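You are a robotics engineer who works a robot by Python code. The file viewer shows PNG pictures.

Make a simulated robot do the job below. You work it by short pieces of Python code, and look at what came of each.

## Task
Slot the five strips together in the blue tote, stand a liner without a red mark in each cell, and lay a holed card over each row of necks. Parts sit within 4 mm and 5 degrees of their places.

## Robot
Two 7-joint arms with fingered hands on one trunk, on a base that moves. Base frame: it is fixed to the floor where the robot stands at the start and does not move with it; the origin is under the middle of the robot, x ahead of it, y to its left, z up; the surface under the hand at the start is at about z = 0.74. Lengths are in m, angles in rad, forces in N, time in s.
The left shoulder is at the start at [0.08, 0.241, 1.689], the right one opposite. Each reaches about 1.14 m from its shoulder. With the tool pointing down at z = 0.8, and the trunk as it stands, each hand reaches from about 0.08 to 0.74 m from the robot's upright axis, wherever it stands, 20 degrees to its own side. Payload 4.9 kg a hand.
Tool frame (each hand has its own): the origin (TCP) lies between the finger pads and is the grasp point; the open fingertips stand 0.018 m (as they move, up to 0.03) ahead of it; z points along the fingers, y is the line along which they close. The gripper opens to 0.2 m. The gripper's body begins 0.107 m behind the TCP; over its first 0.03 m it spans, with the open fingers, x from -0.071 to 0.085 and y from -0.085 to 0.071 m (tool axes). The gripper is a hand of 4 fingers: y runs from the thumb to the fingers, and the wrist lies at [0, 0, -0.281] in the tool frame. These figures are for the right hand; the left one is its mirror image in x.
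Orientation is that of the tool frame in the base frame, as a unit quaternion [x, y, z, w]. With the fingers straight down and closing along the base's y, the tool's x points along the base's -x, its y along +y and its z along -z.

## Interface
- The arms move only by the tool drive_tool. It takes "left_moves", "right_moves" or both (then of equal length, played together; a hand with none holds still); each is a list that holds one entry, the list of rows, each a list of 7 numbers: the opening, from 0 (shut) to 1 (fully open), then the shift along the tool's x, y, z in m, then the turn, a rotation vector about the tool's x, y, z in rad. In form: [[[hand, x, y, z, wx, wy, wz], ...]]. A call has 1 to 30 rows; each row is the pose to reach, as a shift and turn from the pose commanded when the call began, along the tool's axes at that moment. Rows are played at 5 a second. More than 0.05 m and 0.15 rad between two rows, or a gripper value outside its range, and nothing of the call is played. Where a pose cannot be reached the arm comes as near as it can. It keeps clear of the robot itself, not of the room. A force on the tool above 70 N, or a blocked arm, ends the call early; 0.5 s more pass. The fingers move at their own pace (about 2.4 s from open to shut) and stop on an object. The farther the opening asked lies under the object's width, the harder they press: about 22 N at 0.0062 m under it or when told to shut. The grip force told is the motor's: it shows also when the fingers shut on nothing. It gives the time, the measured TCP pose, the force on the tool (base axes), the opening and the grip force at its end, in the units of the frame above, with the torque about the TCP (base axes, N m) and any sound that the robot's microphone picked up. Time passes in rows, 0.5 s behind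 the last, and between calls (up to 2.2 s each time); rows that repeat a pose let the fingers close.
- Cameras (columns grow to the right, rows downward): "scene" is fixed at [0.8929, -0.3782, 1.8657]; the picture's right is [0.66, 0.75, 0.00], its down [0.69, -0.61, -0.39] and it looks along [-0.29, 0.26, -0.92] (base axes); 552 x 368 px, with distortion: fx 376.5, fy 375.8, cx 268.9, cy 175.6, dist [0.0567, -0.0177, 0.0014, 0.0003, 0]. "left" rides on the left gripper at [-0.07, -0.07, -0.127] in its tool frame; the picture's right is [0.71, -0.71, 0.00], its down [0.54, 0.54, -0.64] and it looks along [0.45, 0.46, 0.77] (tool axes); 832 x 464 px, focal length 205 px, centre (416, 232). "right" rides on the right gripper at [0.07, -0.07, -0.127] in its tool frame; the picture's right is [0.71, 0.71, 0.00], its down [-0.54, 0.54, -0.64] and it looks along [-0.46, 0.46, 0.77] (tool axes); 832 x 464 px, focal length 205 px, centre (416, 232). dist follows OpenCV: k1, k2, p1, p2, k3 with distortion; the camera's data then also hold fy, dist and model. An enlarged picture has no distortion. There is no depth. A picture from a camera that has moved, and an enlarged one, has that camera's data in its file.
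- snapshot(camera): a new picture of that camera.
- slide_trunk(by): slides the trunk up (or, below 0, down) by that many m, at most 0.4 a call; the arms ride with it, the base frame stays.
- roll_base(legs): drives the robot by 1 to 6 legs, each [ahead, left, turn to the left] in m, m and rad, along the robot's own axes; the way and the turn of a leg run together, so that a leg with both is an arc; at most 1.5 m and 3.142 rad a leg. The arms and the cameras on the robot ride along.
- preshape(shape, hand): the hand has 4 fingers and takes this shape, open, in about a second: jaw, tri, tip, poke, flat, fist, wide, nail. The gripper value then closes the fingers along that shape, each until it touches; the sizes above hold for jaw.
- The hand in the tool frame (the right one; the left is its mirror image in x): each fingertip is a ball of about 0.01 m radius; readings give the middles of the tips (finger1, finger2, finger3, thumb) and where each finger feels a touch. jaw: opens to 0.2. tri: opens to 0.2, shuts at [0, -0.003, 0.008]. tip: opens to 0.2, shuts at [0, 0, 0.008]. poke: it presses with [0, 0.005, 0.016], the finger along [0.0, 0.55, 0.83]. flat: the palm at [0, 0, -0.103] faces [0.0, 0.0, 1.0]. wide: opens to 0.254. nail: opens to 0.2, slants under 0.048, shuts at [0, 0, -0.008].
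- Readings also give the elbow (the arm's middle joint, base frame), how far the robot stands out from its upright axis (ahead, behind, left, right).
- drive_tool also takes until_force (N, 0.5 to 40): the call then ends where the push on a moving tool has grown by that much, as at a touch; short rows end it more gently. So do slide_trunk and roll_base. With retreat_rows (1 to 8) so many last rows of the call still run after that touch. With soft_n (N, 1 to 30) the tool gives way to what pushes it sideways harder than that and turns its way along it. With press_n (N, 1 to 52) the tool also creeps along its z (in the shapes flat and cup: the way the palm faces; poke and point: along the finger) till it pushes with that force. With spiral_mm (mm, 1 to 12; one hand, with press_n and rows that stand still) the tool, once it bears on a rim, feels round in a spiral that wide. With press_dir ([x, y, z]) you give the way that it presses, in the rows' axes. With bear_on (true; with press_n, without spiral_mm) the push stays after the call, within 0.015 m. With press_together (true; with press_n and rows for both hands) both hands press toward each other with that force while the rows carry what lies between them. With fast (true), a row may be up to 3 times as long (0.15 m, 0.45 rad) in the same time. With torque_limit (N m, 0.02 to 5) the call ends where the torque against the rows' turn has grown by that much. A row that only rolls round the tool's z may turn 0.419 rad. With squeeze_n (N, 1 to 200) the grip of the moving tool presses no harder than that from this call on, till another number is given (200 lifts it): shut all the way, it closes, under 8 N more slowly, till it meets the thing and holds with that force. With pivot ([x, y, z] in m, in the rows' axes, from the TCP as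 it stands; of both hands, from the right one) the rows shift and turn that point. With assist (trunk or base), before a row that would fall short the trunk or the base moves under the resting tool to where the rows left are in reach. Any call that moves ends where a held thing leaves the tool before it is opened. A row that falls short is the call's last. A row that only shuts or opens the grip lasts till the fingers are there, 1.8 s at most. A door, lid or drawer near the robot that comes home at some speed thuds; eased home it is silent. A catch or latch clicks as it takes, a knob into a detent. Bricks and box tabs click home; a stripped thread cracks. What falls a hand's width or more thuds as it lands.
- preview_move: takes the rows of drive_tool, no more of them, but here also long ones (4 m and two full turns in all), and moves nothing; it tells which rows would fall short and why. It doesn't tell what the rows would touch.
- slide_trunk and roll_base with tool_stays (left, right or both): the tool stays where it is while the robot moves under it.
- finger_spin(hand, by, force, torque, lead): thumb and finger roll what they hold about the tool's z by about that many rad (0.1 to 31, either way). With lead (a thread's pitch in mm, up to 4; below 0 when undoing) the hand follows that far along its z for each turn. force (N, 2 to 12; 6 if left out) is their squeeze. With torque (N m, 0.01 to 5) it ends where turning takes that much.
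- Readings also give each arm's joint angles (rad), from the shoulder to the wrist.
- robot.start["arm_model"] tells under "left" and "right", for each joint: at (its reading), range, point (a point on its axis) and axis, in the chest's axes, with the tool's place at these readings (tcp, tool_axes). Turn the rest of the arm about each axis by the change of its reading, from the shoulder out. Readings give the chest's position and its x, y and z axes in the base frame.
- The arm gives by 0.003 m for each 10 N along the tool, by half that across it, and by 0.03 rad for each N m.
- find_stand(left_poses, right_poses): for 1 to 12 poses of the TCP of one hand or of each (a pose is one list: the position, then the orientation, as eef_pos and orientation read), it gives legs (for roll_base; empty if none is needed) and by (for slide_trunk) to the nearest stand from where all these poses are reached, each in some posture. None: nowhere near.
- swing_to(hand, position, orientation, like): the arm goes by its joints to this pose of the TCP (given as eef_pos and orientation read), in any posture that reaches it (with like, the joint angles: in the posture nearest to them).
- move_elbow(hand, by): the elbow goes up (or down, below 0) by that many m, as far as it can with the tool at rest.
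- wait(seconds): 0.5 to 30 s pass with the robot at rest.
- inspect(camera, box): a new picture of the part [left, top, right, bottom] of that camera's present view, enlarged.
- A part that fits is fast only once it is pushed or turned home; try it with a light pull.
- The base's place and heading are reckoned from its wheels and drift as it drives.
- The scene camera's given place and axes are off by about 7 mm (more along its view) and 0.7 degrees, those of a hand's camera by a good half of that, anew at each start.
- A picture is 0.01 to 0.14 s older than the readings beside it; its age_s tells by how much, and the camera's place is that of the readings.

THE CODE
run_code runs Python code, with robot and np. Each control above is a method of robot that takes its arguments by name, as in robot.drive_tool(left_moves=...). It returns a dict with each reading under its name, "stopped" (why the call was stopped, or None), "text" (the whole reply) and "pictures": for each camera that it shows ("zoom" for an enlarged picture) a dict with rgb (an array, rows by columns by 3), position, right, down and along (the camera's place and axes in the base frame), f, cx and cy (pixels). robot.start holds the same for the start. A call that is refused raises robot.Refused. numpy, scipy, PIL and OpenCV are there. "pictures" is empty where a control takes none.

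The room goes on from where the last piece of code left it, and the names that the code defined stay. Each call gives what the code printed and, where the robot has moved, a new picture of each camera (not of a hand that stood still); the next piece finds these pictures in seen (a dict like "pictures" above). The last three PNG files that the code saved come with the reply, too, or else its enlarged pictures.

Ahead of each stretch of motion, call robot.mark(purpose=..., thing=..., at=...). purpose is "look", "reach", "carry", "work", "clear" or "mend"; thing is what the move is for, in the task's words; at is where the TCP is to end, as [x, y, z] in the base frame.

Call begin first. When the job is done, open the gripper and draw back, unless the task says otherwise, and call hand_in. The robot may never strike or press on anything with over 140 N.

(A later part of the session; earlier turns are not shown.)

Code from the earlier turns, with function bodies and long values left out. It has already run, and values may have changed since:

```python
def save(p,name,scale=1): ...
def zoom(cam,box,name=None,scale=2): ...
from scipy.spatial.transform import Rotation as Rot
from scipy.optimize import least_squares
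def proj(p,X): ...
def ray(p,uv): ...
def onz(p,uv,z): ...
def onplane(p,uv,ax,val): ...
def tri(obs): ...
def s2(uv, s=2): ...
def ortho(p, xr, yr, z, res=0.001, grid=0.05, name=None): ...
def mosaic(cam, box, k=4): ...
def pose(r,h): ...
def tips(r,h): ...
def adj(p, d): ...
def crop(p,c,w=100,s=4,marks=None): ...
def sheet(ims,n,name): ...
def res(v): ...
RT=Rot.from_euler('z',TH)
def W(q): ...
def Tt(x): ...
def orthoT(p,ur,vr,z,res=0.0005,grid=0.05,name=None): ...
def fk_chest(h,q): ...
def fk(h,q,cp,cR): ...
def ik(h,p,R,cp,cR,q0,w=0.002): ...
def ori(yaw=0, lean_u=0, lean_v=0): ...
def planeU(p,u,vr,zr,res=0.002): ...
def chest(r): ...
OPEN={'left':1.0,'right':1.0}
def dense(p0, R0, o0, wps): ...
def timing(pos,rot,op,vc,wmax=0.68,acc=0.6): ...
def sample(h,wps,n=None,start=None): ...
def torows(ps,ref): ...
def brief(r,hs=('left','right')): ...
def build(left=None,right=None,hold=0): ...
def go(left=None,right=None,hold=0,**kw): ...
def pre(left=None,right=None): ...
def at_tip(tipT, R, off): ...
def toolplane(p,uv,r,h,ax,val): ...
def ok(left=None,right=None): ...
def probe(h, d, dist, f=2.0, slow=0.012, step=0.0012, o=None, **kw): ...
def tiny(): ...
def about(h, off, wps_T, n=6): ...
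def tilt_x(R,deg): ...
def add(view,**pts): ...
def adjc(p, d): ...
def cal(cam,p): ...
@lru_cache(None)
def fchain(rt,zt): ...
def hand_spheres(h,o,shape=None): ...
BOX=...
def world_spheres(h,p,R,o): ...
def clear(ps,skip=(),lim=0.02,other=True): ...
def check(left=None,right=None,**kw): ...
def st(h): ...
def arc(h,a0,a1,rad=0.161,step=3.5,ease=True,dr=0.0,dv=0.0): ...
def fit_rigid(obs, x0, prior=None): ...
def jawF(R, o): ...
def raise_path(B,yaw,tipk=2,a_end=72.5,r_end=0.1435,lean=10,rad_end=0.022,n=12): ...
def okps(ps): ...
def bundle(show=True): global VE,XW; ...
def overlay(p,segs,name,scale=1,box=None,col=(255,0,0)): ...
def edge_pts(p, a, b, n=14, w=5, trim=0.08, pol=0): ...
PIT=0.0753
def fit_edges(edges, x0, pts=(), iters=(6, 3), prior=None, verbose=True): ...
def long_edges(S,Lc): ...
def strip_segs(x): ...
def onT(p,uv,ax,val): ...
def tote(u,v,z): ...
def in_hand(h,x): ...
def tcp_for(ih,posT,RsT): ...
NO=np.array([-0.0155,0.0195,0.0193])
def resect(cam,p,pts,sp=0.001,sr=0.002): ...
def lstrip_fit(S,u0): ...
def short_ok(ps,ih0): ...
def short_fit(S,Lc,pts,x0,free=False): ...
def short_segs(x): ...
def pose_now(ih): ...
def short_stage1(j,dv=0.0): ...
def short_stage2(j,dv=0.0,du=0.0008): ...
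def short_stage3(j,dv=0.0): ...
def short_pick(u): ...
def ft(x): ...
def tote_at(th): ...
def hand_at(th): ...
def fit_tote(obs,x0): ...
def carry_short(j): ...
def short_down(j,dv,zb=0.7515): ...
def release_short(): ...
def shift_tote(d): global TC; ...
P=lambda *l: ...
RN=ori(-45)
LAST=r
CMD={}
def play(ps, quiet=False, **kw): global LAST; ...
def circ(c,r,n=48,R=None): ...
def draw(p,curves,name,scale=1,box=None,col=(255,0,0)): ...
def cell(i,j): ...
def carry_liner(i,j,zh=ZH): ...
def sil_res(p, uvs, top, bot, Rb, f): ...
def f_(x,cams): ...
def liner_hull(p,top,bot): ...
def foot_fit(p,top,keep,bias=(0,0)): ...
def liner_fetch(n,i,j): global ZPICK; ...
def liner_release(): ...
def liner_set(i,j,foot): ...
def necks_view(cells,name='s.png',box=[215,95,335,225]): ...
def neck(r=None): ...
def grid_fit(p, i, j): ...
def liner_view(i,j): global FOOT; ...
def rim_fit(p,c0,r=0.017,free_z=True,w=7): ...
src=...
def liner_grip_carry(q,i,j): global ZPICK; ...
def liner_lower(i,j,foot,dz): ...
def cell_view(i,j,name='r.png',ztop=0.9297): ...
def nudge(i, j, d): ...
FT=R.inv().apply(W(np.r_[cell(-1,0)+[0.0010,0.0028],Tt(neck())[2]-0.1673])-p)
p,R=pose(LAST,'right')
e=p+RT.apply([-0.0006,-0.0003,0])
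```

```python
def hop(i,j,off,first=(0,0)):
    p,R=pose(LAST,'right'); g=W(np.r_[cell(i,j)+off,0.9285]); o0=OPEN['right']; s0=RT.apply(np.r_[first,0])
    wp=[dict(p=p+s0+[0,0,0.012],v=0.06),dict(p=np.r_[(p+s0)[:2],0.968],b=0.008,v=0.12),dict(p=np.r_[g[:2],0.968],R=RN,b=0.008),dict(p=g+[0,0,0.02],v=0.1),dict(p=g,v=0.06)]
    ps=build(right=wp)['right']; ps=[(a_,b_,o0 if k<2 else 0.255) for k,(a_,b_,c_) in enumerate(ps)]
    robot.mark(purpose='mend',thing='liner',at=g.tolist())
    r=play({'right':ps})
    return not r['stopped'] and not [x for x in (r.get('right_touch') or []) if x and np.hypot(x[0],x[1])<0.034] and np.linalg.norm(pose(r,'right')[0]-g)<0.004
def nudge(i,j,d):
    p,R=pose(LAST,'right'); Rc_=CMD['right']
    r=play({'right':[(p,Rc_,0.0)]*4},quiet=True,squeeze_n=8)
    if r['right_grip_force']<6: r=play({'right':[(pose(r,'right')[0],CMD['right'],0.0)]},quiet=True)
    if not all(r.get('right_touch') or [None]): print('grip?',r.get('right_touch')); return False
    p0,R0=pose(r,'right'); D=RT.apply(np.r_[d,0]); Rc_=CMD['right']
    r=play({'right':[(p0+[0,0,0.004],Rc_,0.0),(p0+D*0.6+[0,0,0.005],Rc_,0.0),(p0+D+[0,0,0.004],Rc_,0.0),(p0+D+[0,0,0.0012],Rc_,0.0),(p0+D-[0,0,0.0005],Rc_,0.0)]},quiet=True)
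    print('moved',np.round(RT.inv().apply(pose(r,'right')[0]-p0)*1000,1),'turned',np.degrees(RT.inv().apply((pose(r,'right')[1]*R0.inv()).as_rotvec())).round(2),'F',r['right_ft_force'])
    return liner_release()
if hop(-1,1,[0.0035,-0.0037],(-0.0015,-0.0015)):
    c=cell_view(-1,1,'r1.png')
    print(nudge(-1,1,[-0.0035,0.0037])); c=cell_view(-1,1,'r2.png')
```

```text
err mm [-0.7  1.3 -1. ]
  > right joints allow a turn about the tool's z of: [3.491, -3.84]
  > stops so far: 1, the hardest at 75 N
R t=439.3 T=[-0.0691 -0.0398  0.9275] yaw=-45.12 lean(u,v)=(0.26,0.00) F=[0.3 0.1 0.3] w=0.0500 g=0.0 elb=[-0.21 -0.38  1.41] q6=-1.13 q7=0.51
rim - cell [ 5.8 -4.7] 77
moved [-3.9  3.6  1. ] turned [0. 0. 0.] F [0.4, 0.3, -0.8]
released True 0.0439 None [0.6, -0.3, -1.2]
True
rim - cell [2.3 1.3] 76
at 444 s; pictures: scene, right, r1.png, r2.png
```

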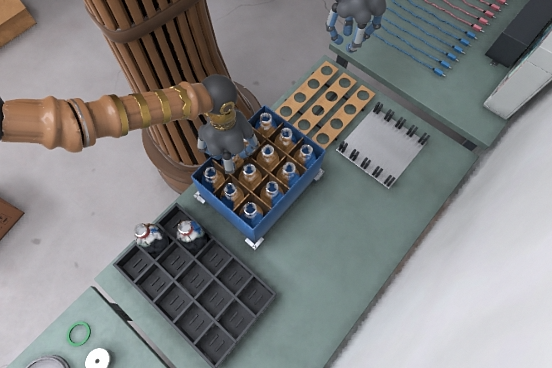

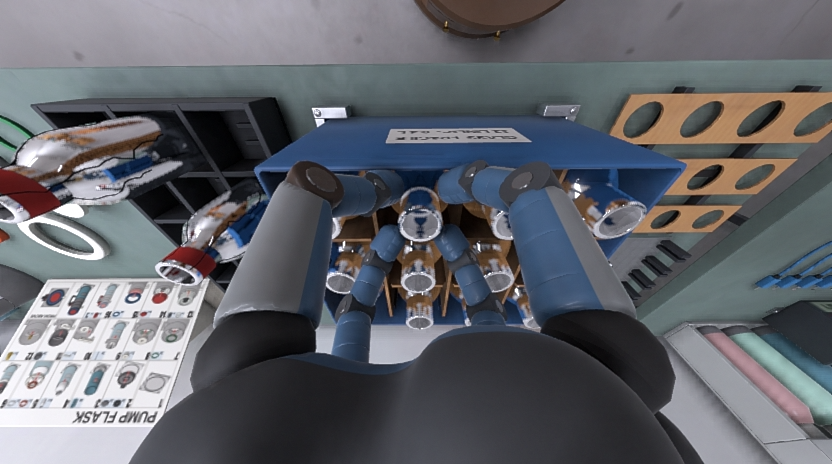

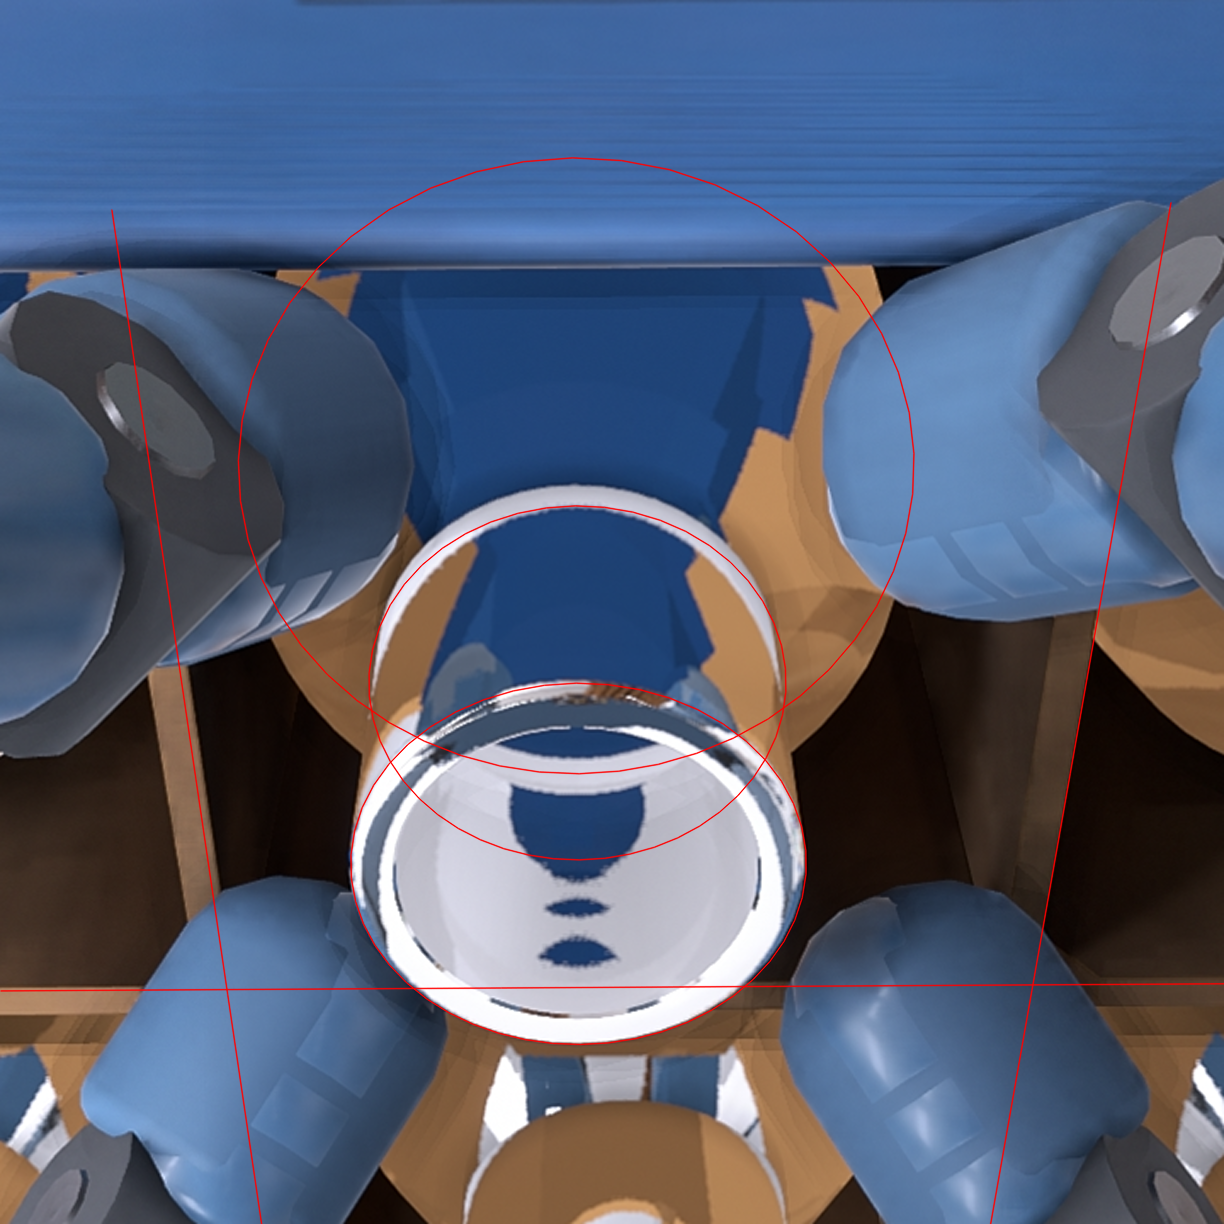

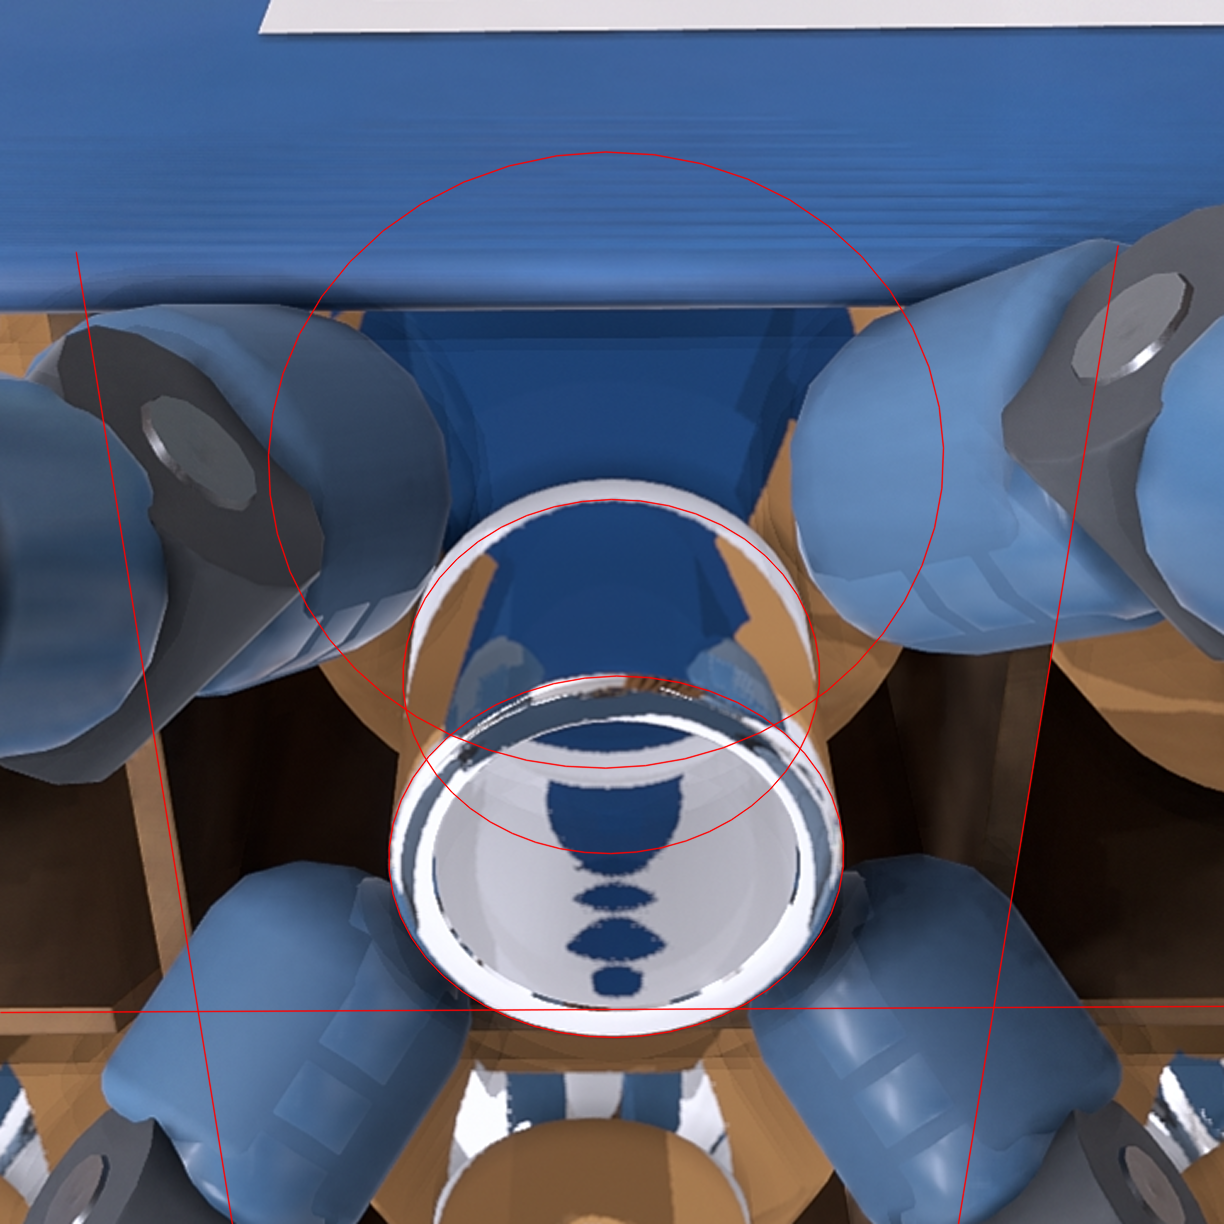

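```python
for (i,j),off in (((0,2),(-0.004,0.0022)),((0,1),(-0.0035,0.0008)),((1,0),(-0.002,-0.0038))):
    off=np.array(off)
    if not hop(i,j,off): print('hop?'); break
    d=0.5*(-off+cell(i,j)-Tt(pose(LAST,'right')[0])[:2])
    if not nudge(i,j,d): print('nudge?'); break
    c=cell_view(i,j,'r2.png')
```

```text
err mm [0.4 0.3 0.3]
  > right joints allow a turn about the tool's z of: [3.316, -3.665]
  > stops so far: 1, the hardest at 75 N
R t=445.8 T=[0.     0.04   0.9288] yaw=-45.12 lean(u,v)=(-0.00,0.26) F=[-0.1  0.5  0.5] w=0.0500 g=0.0 elb=[-0.15 -0.3   1.4 ] q6=-1.16 q7=0.49
moved [ 4.2 -1.4 -0.5] turned [ 0.05  0.1  -0.  ] F [-0.5, 0.4, 1.0]
released True 0.0454 None [-0.9, 0.1, -0.5]
rim - cell [4.5 3.3] 68
   err mm [-0.2  0.7 -0.3]
  > right joints allow a turn about the tool's z of: [3.491, -3.665]
  > stops so far: 1, the hardest at 75 N
R t=451.8 T=[-0.0003 -0.0362  0.9282] yaw=-45.12 lean(u,v)=(0.05,0.10) F=[-0.8  0.4 -1.1] w=0.0511 g=0.1 elb=[-0.18 -0.36  1.41] q6=-1.11 q7=0.39
moved [ 3.9 -1.5  1.6] turned [0. 0. 0.] F [-0.7, -0.1, -0.7]
released True 0.0443 None [0.1, -0.7, -0.1]
rim - cell [2.8 3.5] 68
   err mm [ 0.8  0.9 -0.5]
  > right joints allow a turn about the tool's z of: [3.665, -3.142]
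  > stops so far: 1, the hardest at 75 N
R t=458.5 T=[ 0.0771 -0.1163  0.928 ] yaw=-45.12 lean(u,v)=(0.10,-0.05) F=[0.8 0.9 0. ] w=0.0508 g=0.1 elb=[-0.18 -0.37  1.43] q6=-1.06 q7=0.10
moved [1.  3.6 1.2] turned [ 0.1  -0.05  0.  ] F [0.2, -0.3, -0.8]
released True 0.0438 None [-0.4, -0.1, -0.8]
rim - cell [4.3 0.5] 68
at 463 s; pictures: scene, right, r2.png
```

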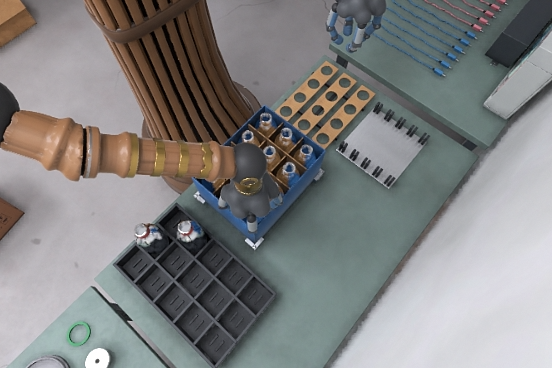

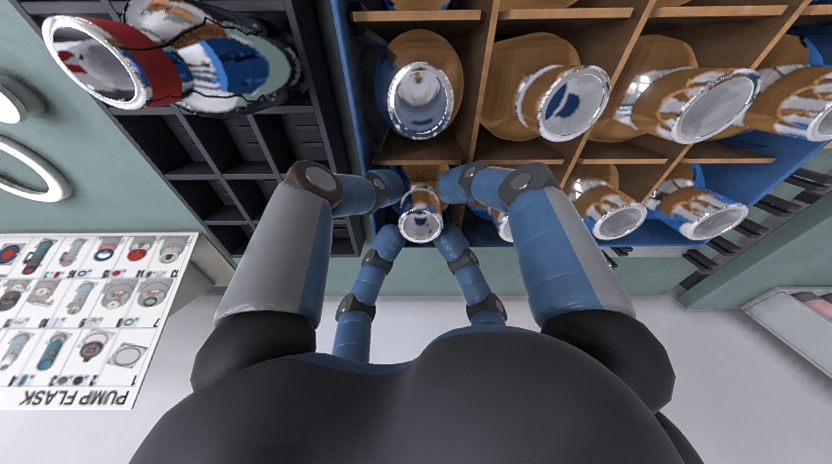

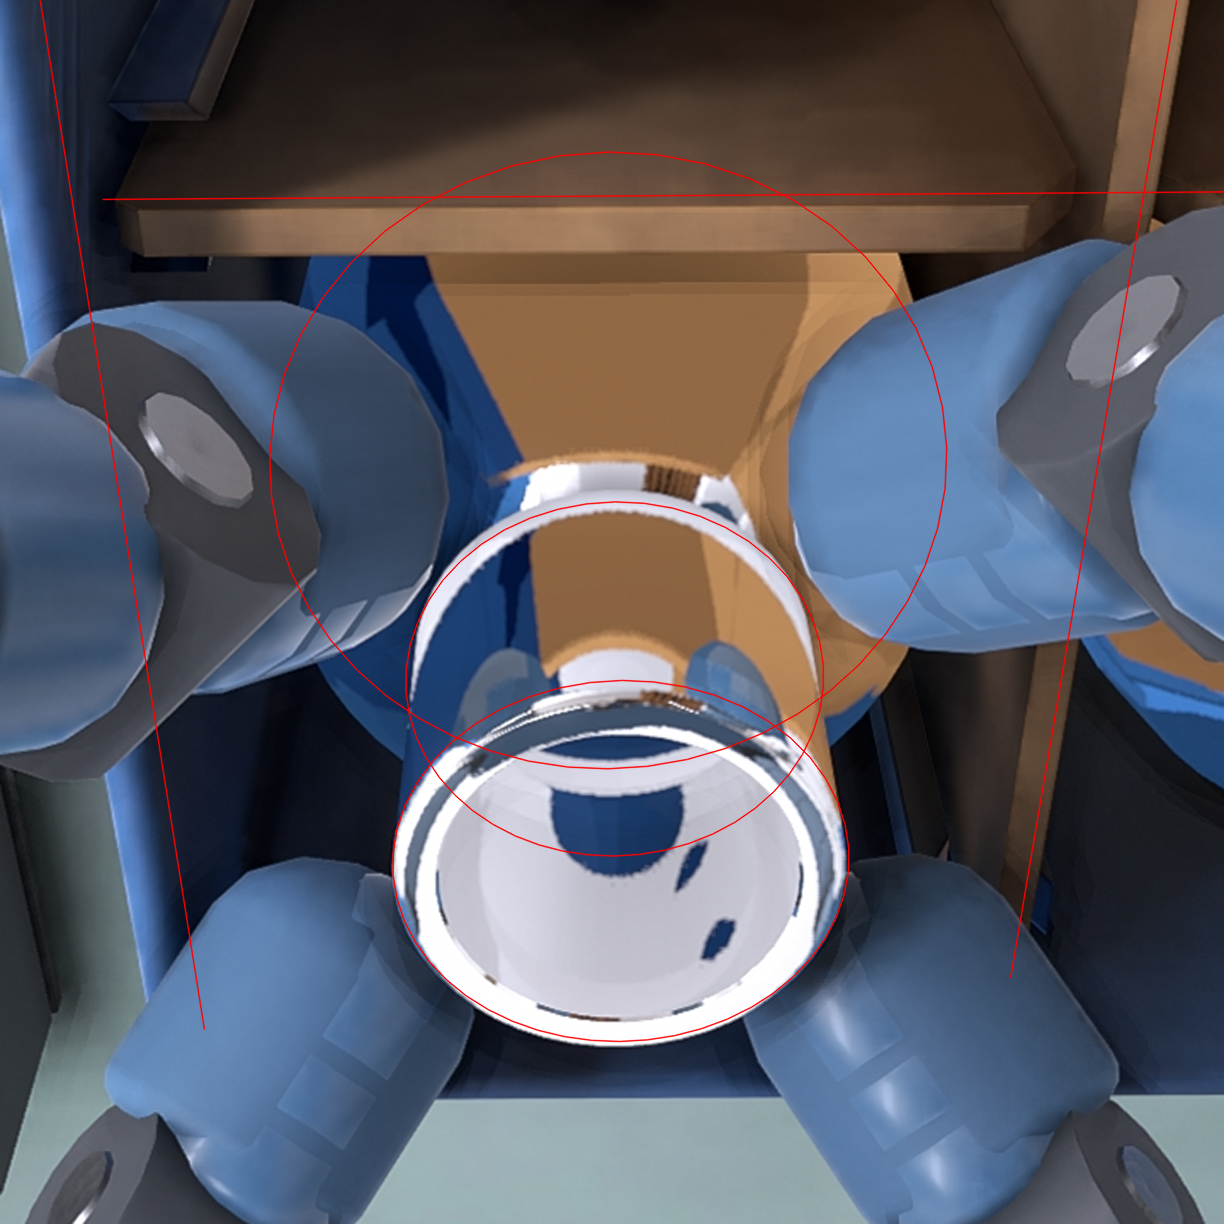

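```python
p,R=pose(LAST,'right'); e=W([0.12,-0.36,1.02])
wp=[dict(p=p+[0,0,0.02],v=0.07),dict(p=p+[0,0,0.07],b=0.025),dict(p=e)]
robot.mark(purpose='clear',thing='liner',at=e.tolist())
if ok(right=wp): r=go(right=wp)
def necks_meas(name='s.png'):
    global NO
    S=mosaic('scene',[190,95,335,240],6); Sc=cal('scene',S); cs=[]; NO={}
    for i in (-1,0,1):
        for j in range(4):
            c,s_=rim_fit(Sc,np.r_[cell(i,j),0.9300],free_z=False); NO[i,j]=c[:2]-cell(i,j); cs.append(circ(c,0.017))
        print(i,[np.round(NO[i,j]*1000,1).tolist() for j in range(4)])
    draw(Sc,cs,name,scale=1.3)
necks_meas()
Lm=mosaic('left',[275,45,495,200],6); save(Lm,'l.png')
S=mosaic('scene',[270,50,385,155],6); save(S,'s2.png',1.5)
```

```text
err mm [ 1.7 -0.4 -0.7]
  > right joints allow a turn about the tool's z of: [3.491, -2.443]
  > stops so far: 1, the hardest at 75 N
R t=465.8 T=[ 0.1217 -0.3604  1.0193] yaw=-45.12 lean(u,v)=(-0.05,-0.10) F=[-0.1  0.   0.7] w=0.0439 g=0.0 elb=[-0.24 -0.44  1.49] q6=-1.11 q7=-0.45
-1 [[-1.8, -1.3], [-0.3, 1.8], [-1.5, -2.5], [-2.3, 1.0]]
0 [[-3.3, -0.3], [-1.3, 3.3], [0.3, 2.3], [-0.5, 1.0]]
1 [[1.3, 0.3], [1.5, 2.0], [-1.0, -0.3], [0.0, -1.8]]
at 466 s; pictures: scene, right, s.png, l.png, s2.png
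```

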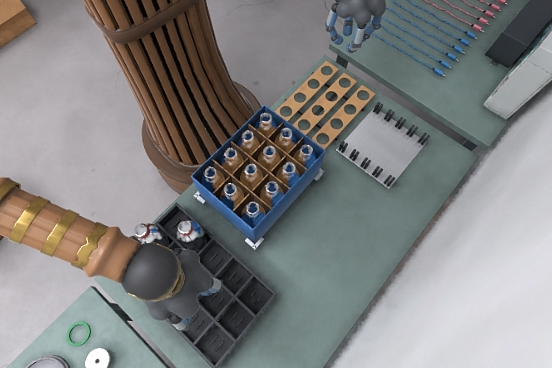

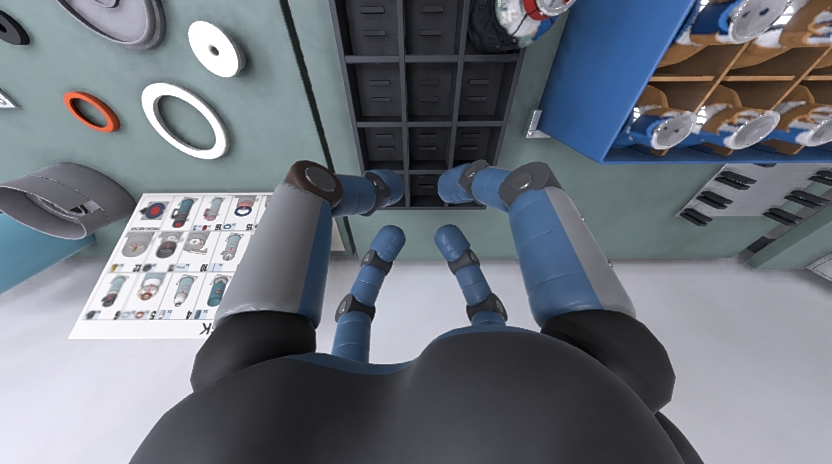

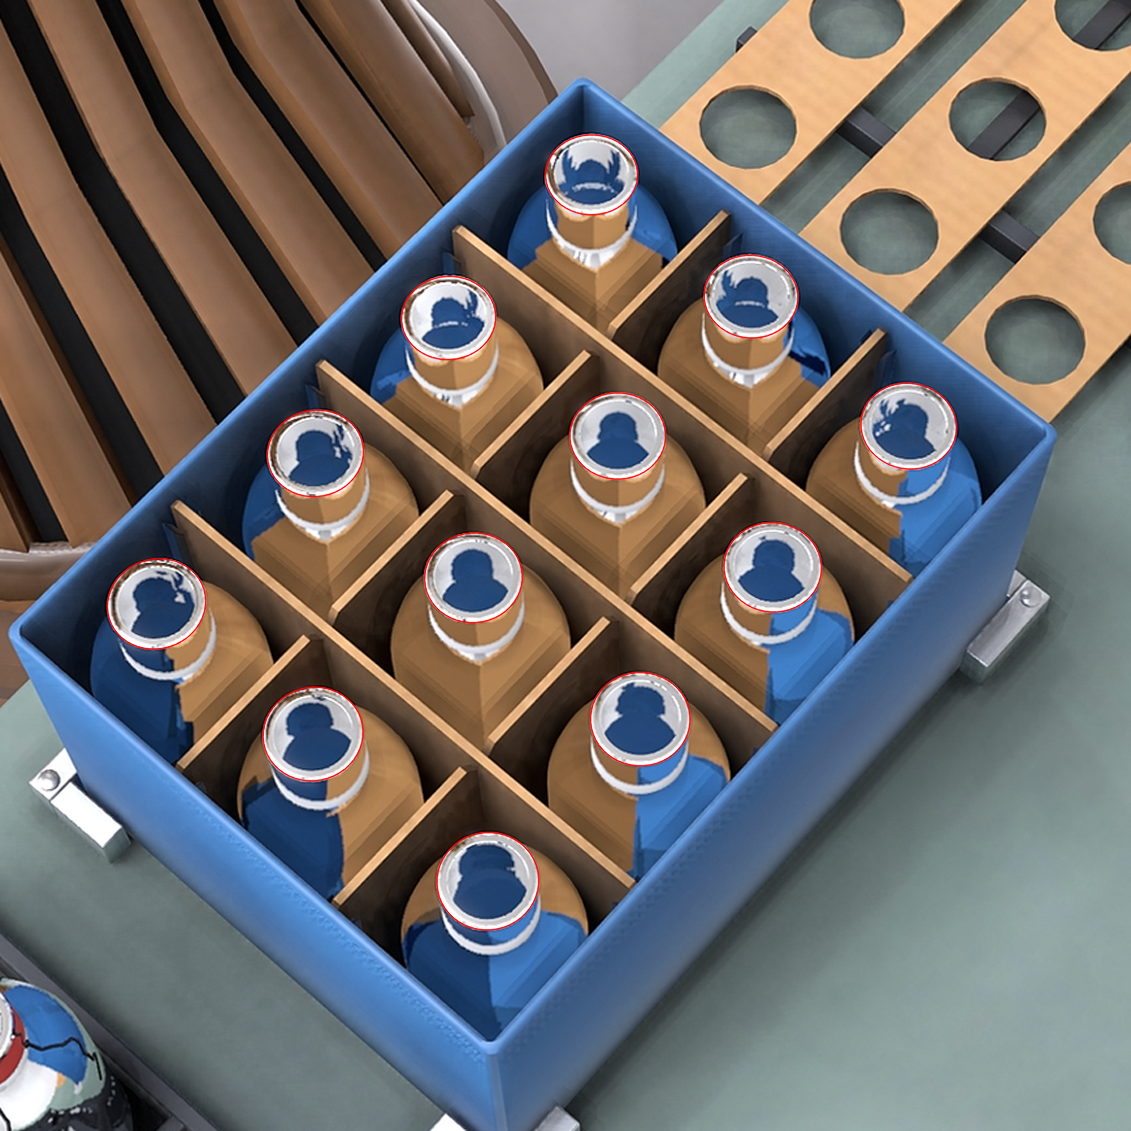

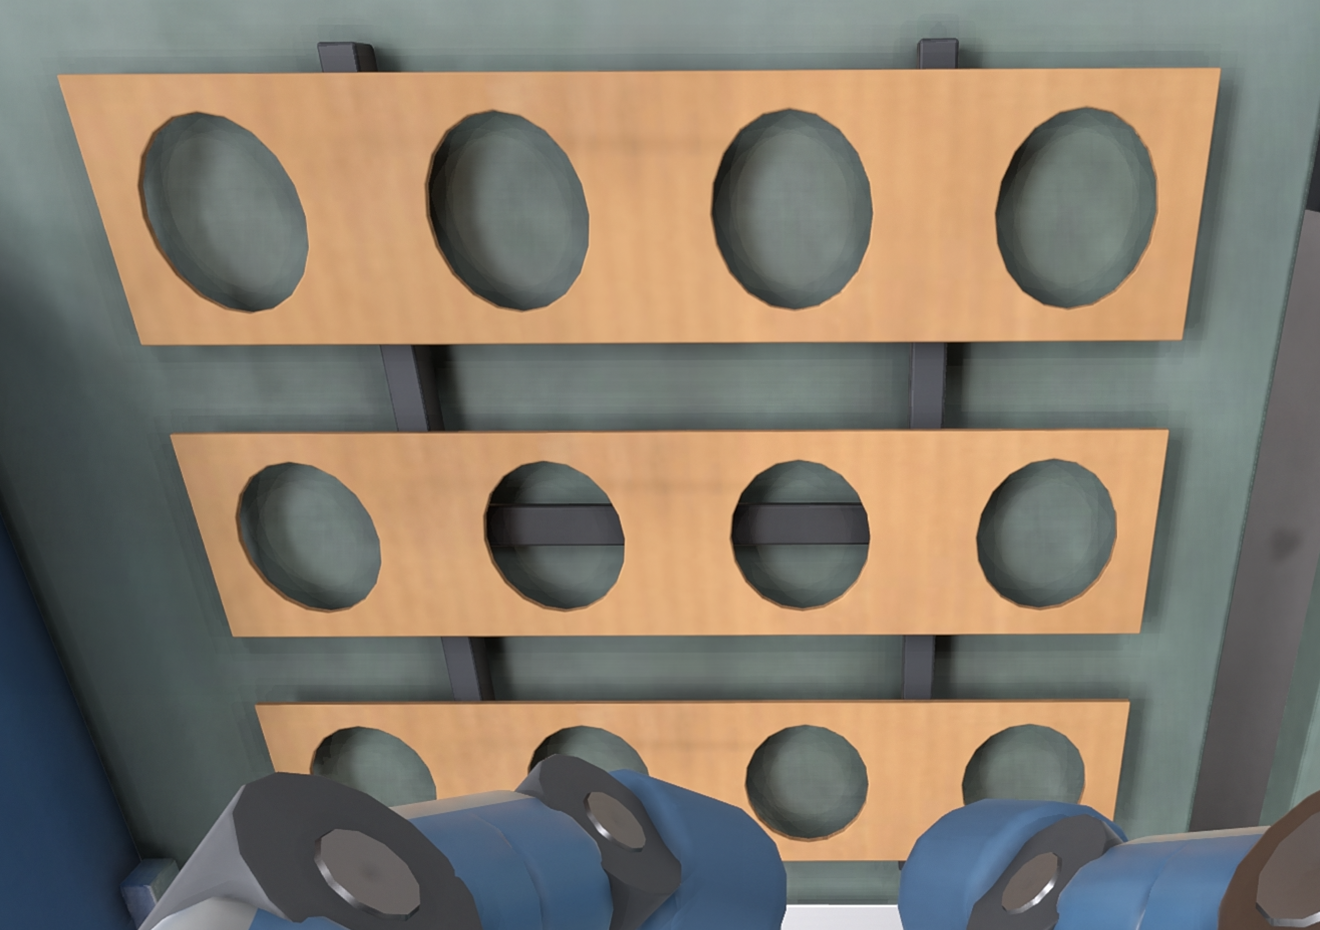

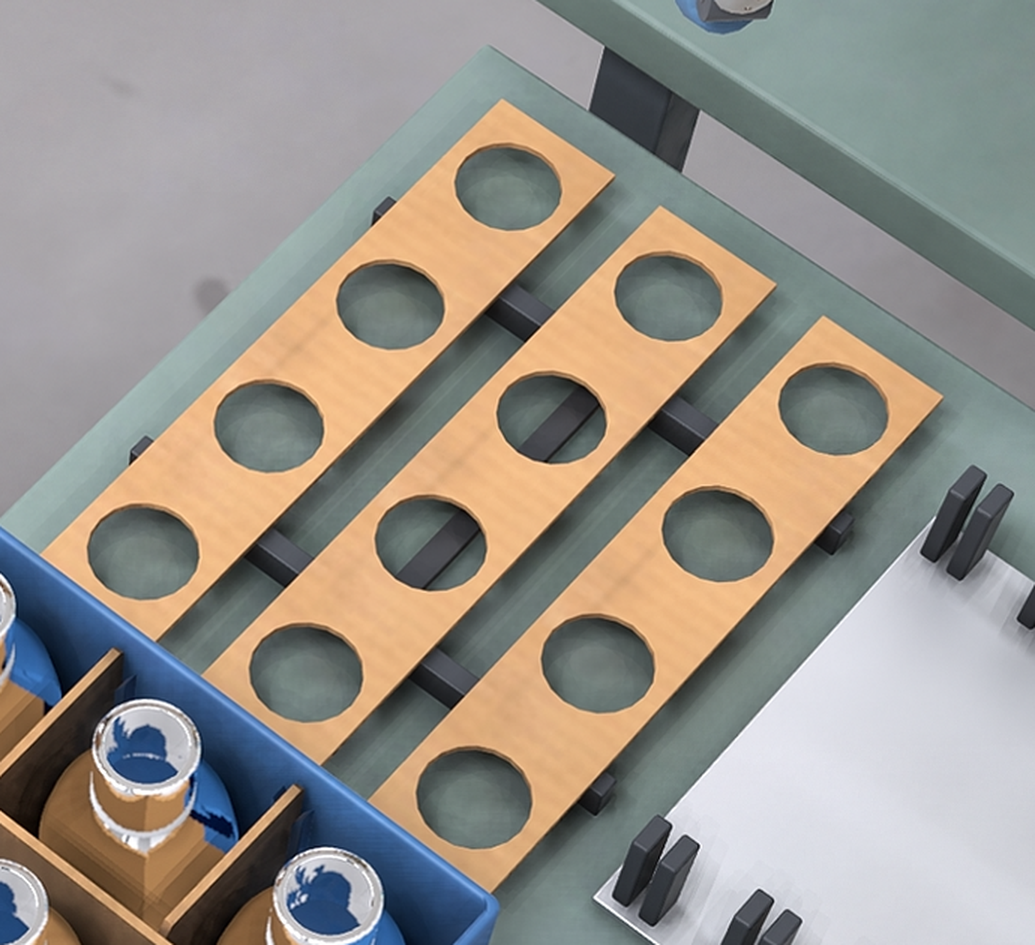

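```python
Lc=cal('left',Lm); Sc=cal('scene',S); k_=1/1.5
obs=[(Lc,0,(-1,-1),(58,75)),(Lc,0,(-1,1),(1220,68)),(Lc,0,(1,1),(1182,339)),(Lc,0,(1,-1),(141,344)),
     (Lc,1,(-1,-1),(171,436)),(Lc,1,(-1,1),(1168,431)),(Lc,1,(1,1),(1140,632)),(Lc,1,(1,-1),(233,636)),(Lc,2,(-1,-1),(256,706)),(Lc,2,(-1,1),(1130,702))]+\
    [(Sc,c_,s_,(np.array(uv)+0.5)*k_-0.5) for c_,s_,uv in [(0,(-1,1),(502,99)),(0,(1,1),(614,176)),(1,(-1,1),(661,206)),(1,(1,1),(776,284)),(2,(-1,1),(824,316)),(2,(1,1),(943,396))]]
hl=[(Lc,0,0,(224,212)),(Lc,0,3,(1077,208)),(Lc,1,0,(309,537)),(Lc,1,3,(1047,534))]
hs=[(0,[(143,551),(269,426),(391,304),(508,186)]),(1,[(306,672),(431,542),(552,417),(668,296)]),(2,[(474,797),(598,664),(718,534),(833,409)])]
def fc(x):
    u0,du,v0,z,hw,hl_,yaw,pit=x[:8]; Rz=Rot.from_euler('z',yaw); L2=adjc(Lc,x[8:14]); r=[]
    P=lambda c_,a_,b_: W(np.array([u0,v0,z])+Rz.apply([c_*du+a_,b_,0]))
    for p,c_,s_,uv in obs: r+=list(proj(L2 if p is Lc else p,P(c_,s_[0]*hw,s_[1]*hl_))[0]-uv)
    for c_,H in hs:
        for k,uv in enumerate(H): r+=list(proj(Sc,P(c_,0,(k-1.5)*pit))[0]-((np.array(uv)+0.5)*k_-0.5))
    return np.r_[r,x[8:11]/0.001,x[11:14]/0.002]
s=least_squares(fc,np.r_[-0.108,0.08,0.368,0.755,0.029,0.145,0,0.0753,np.zeros(6)],x_scale='jac'); print(np.round(s.x,4),np.abs(s.fun).max().round(1))
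xc=s.x; L2=adjc(Lc,xc[8:14])
print('hole dia',np.linalg.norm(onT(L2,(711,208),2,xc[3])-onT(L2,(873,208),2,xc[3])),np.linalg.norm(onT(L2,(792,108),2,xc[3])-onT(L2,(792,309),2,xc[3])))
print('bars',[np.round(onT(L2,uv,2,xc[3]-0.002),4) for uv in [(318,43),(355,43),(920,39),(958,39),(800,505),(800,545)]])
Z=zoom('scene',[340,84,386,115],'z.png',2)
```

```text
[-0.1061  0.08    0.3679  0.7584  0.0286  0.1456 -0.0027  0.0753 -0.0007 -0.0003  0.001  -0.0001 -0.0014  0.0009] 1.0
hole dia 0.0428319549309442 0.04277887439587454
bars [array([-0.1409,  0.2888,  0.7564]), array([-0.1408,  0.298 ,  0.7564]), array([-0.1405,  0.4385,  0.7564]), array([-0.1404,  0.448 ,  0.7564]), array([-0.0348,  0.4055,  0.7564]), array([-0.0235,  0.4051,  0.7564])]
at 466 s; pictures: z.png
```

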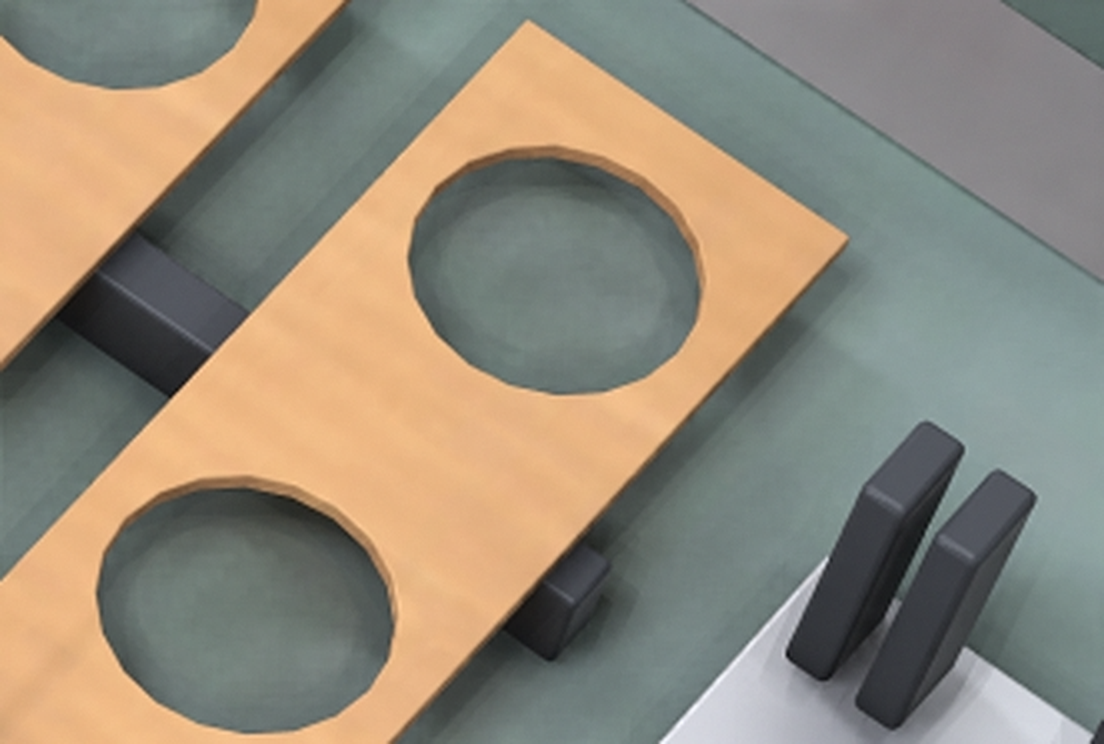

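```python
CW,CL,CT=0.0286,0.1456,0.003
RC=ori(-135-0.15)
def card_c(k): return np.array([xc[0],xc[2],xc[3]])+Rot.from_euler('z',xc[6]).apply([k*xc[1],0,0])
for k in ('crate','linerB','linerN'): pass
BOX['necks']=(-0.092,0.099,-0.134,0.134,0.7,0.931)
OC=0.52; ZC=0.7668
g=W(np.r_[card_c(0)[:2]+[-0.004,0],ZC])
wp=[dict(p=g+[0,0,0.09],R=RC,o=OC,b=0.03),dict(p=g+[0,0,0.022],v=0.1)]
check(wp)
C_,rad,tag=world_spheres('left',W([0,0,0]),RC,OC); print([(t_,np.round(Tt(c_)-Tt(W([0,0,0])),3).tolist(),r_) for c_,r_,t_ in zip(C_,rad,tag) if t_ in ('f0','tip0')])
robot.mark(purpose='reach',thing='holed card',at=g.tolist())
if ok(wp): r=go(wp); st('left')
Lm=mosaic('left',[250,60,590,300],4); Lc=cal('left',Lm)
def card_lines(c,R=None):
    R=R or Rot.from_euler('z',xc[6]); P=lambda a_,b_: c+R.apply([a_,b_,0])
    return [np.array([P(-CW,-CL),P(-CW,CL),P(CW,CL),P(CW,-CL),P(-CW,-CL)])]+[circ(P(0,(k-1.5)*PIT),0.0214,R=R) for k in range(4)]
tp=Tt(tips(LAST,'left'))
draw(Lc,card_lines(card_c(0))+card_lines(card_c(1))+[circ(q,0.0105,R=Rot.from_euler('y',-40,degrees=True)) for q in tp],'l.png')
```

```text
10 rows; near: {}
reach True
[('f0', [-0.489, 0.211, 0.103], np.float64(0.0115)), ('f0', [-0.483, 0.216, 0.089], np.float64(0.0115)), ('f0', [-0.477, 0.22, 0.076], np.float64(0.0115)), ('f0', [-0.471, 0.225, 0.062], np.float64(0.0115)), ('f0', [-0.465, 0.229, 0.049], np.float64(0.0115)), ('f0', [-0.468, 0.227, 0.036], np.float64(0.0115)), ('f0', [-0.47, 0.225, 0.024], np.float64(0.0115)), ('f0', [-0.473, 0.223, 0.011], np.float64(0.0115)), ('f0', [-0.478, 0.219, 0.002], np.float64(0.0115)), ('tip0', [-0.483, 0.215, -0.008], np.float64(0.0103))]
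   err mm [-0.9 -0.1 -0.6]
  > left joints allow a turn about the tool's z of: [3.665, -2.967]
  > stops so far: 1, the hardest at 75 N
L t=468.6 T=[-0.111   0.3678  0.7882] yaw=-135.15 lean(u,v)=(0.29,-0.14) F=[ 0.4 -0.1 -0.3] w=0.1037 g=0.0 elb=[-0.16  0.68  1.34] q6=-0.94 q7=0.71
mean None touch None 
tips [[-0.062, -0.0006, 0.0083], [-0.0001, 0.061, 0.0085], [0.062, -0.0003, 0.0083], [0.0001, -0.0614, 0.008]] 
 [[-0.1554, 0.3245, 0.78], [-0.0681, 0.3245, 0.7794], [-0.0673, 0.4118, 0.7798], [-0.1543, 0.4114, 0.7805]]
at 469 s; pictures: scene, left, l.png
```

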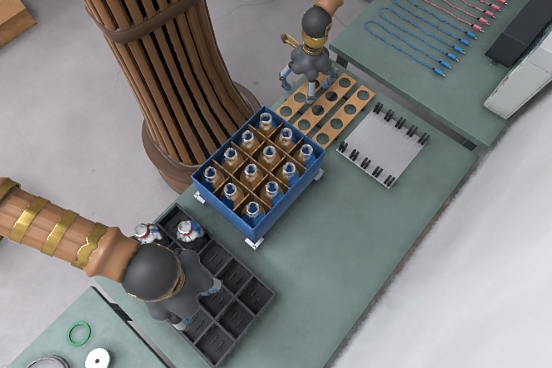

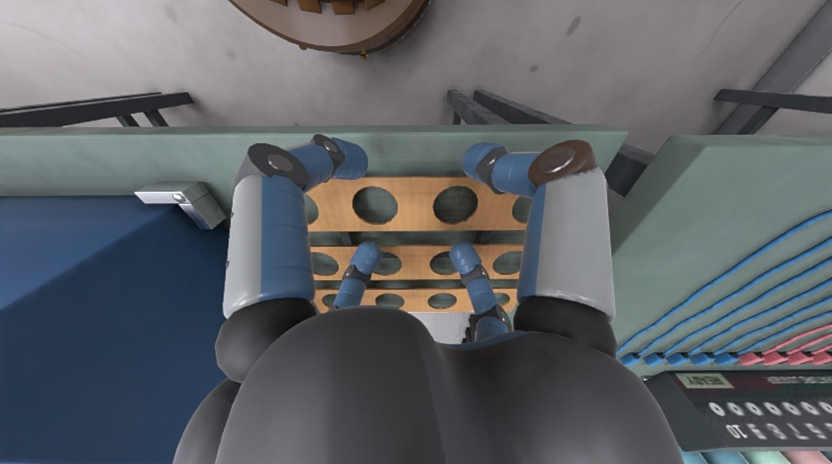

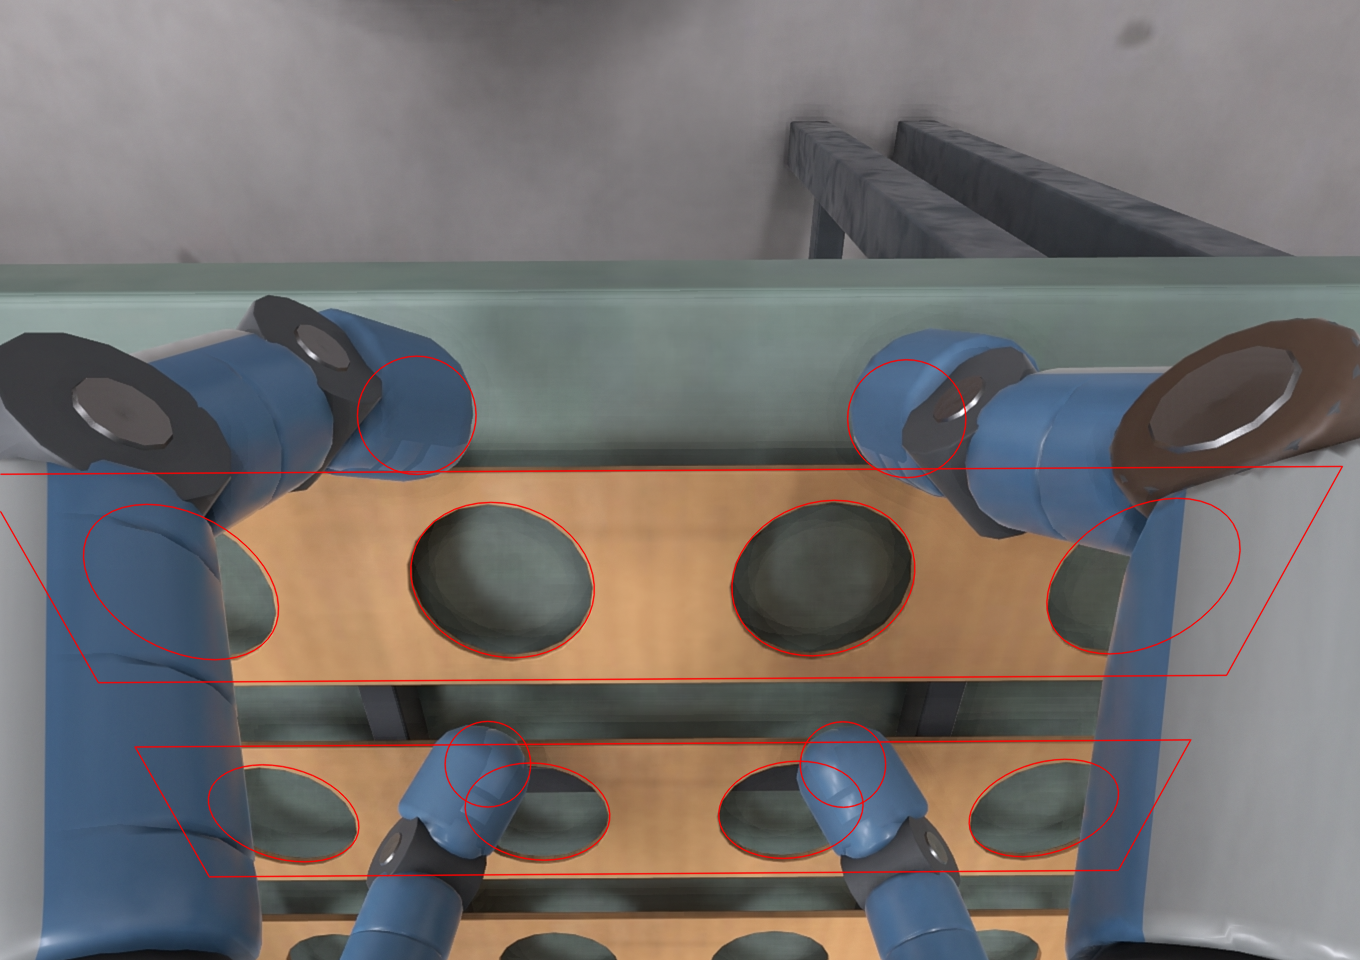

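```python
def card_take(k,du=-0.0035):
    p,R=pose(LAST,'left'); g=W(np.r_[card_c(k)[:2]+[du,0],ZC]); n=6
    ps=[(np.r_[p[:2]+(g[:2]-p[:2])*min(1,(m+1)/2),p[2]+(g[2]-p[2])*s_],RC,OPEN['left']) for m,s_ in enumerate((0.22,0.44,0.64,0.8,0.92,1.0))]
    r=play({'left':ps},until_force=3.5)
    if r['stopped']: st('left'); return False
    p=pose(r,'left')[0]; q=np.r_[p[:2],ZC] if abs(p[2]-ZC)>0.0012 else p
    r=play({'left':[(q,CMD['left'],0.0)]*4},squeeze_n=5); st('left')
    return all(r.get('left_touch') or [None])
print(card_take(0))
Lm=mosaic('left',[250,60,590,300],4); Lc=cal('left',Lm)
draw(Lc,card_lines(card_c(0))+card_lines(card_c(1)),'l.png')
```

```text
err mm [-0.3 -0.8 -0.2]
  > left joints allow a turn about the tool's z of: [3.665, -2.967]
  > stops so far: 1, the hardest at 75 N
L t=470.2 T=[-0.11    0.3671  0.7666] yaw=-135.25 lean(u,v)=(0.07,0.15) F=[ 0.4 -0.1 -0.2] w=0.1037 g=0.1 elb=[-0.18  0.68  1.32] q6=-0.93 q7=0.66
   err mm [0.1 0.2 0.1]
  > left joints allow a turn about the tool's z of: [3.665, -2.967]
  > stops so far: 1, the hardest at 75 N
L t=472.0 T=[-0.1098  0.3673  0.7667] yaw=-135.25 lean(u,v)=(0.07,0.15) F=[ 1.2 -0.2  0. ] w=0.0842 g=4.9 elb=[-0.18  0.68  1.32] q6=-0.93 q7=0.66
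mean [-0.0458  0.036   0.03  ] touch [[-0.0451, 0.0033, 0.0073], [-0.0036, 0.0435, 0.0069], [0.046, -0.0041, 0.0062], [0.0041, -0.0452, 0.0075]] 
tips [[-0.0489, -0.0004, 0.007], [0.0008, 0.0479, 0.0067], [0.0507, 0.0011, 0.0068], [0.0001, -0.0511, 0.0078]] 
 [[-0.1449, 0.3331, 0.7598], [-0.0756, 0.3338, 0.76], [-0.0731, 0.4022, 0.7598], [-0.1458, 0.4036, 0.7589]]
True
at 472 s; pictures: scene, left, l.png
```

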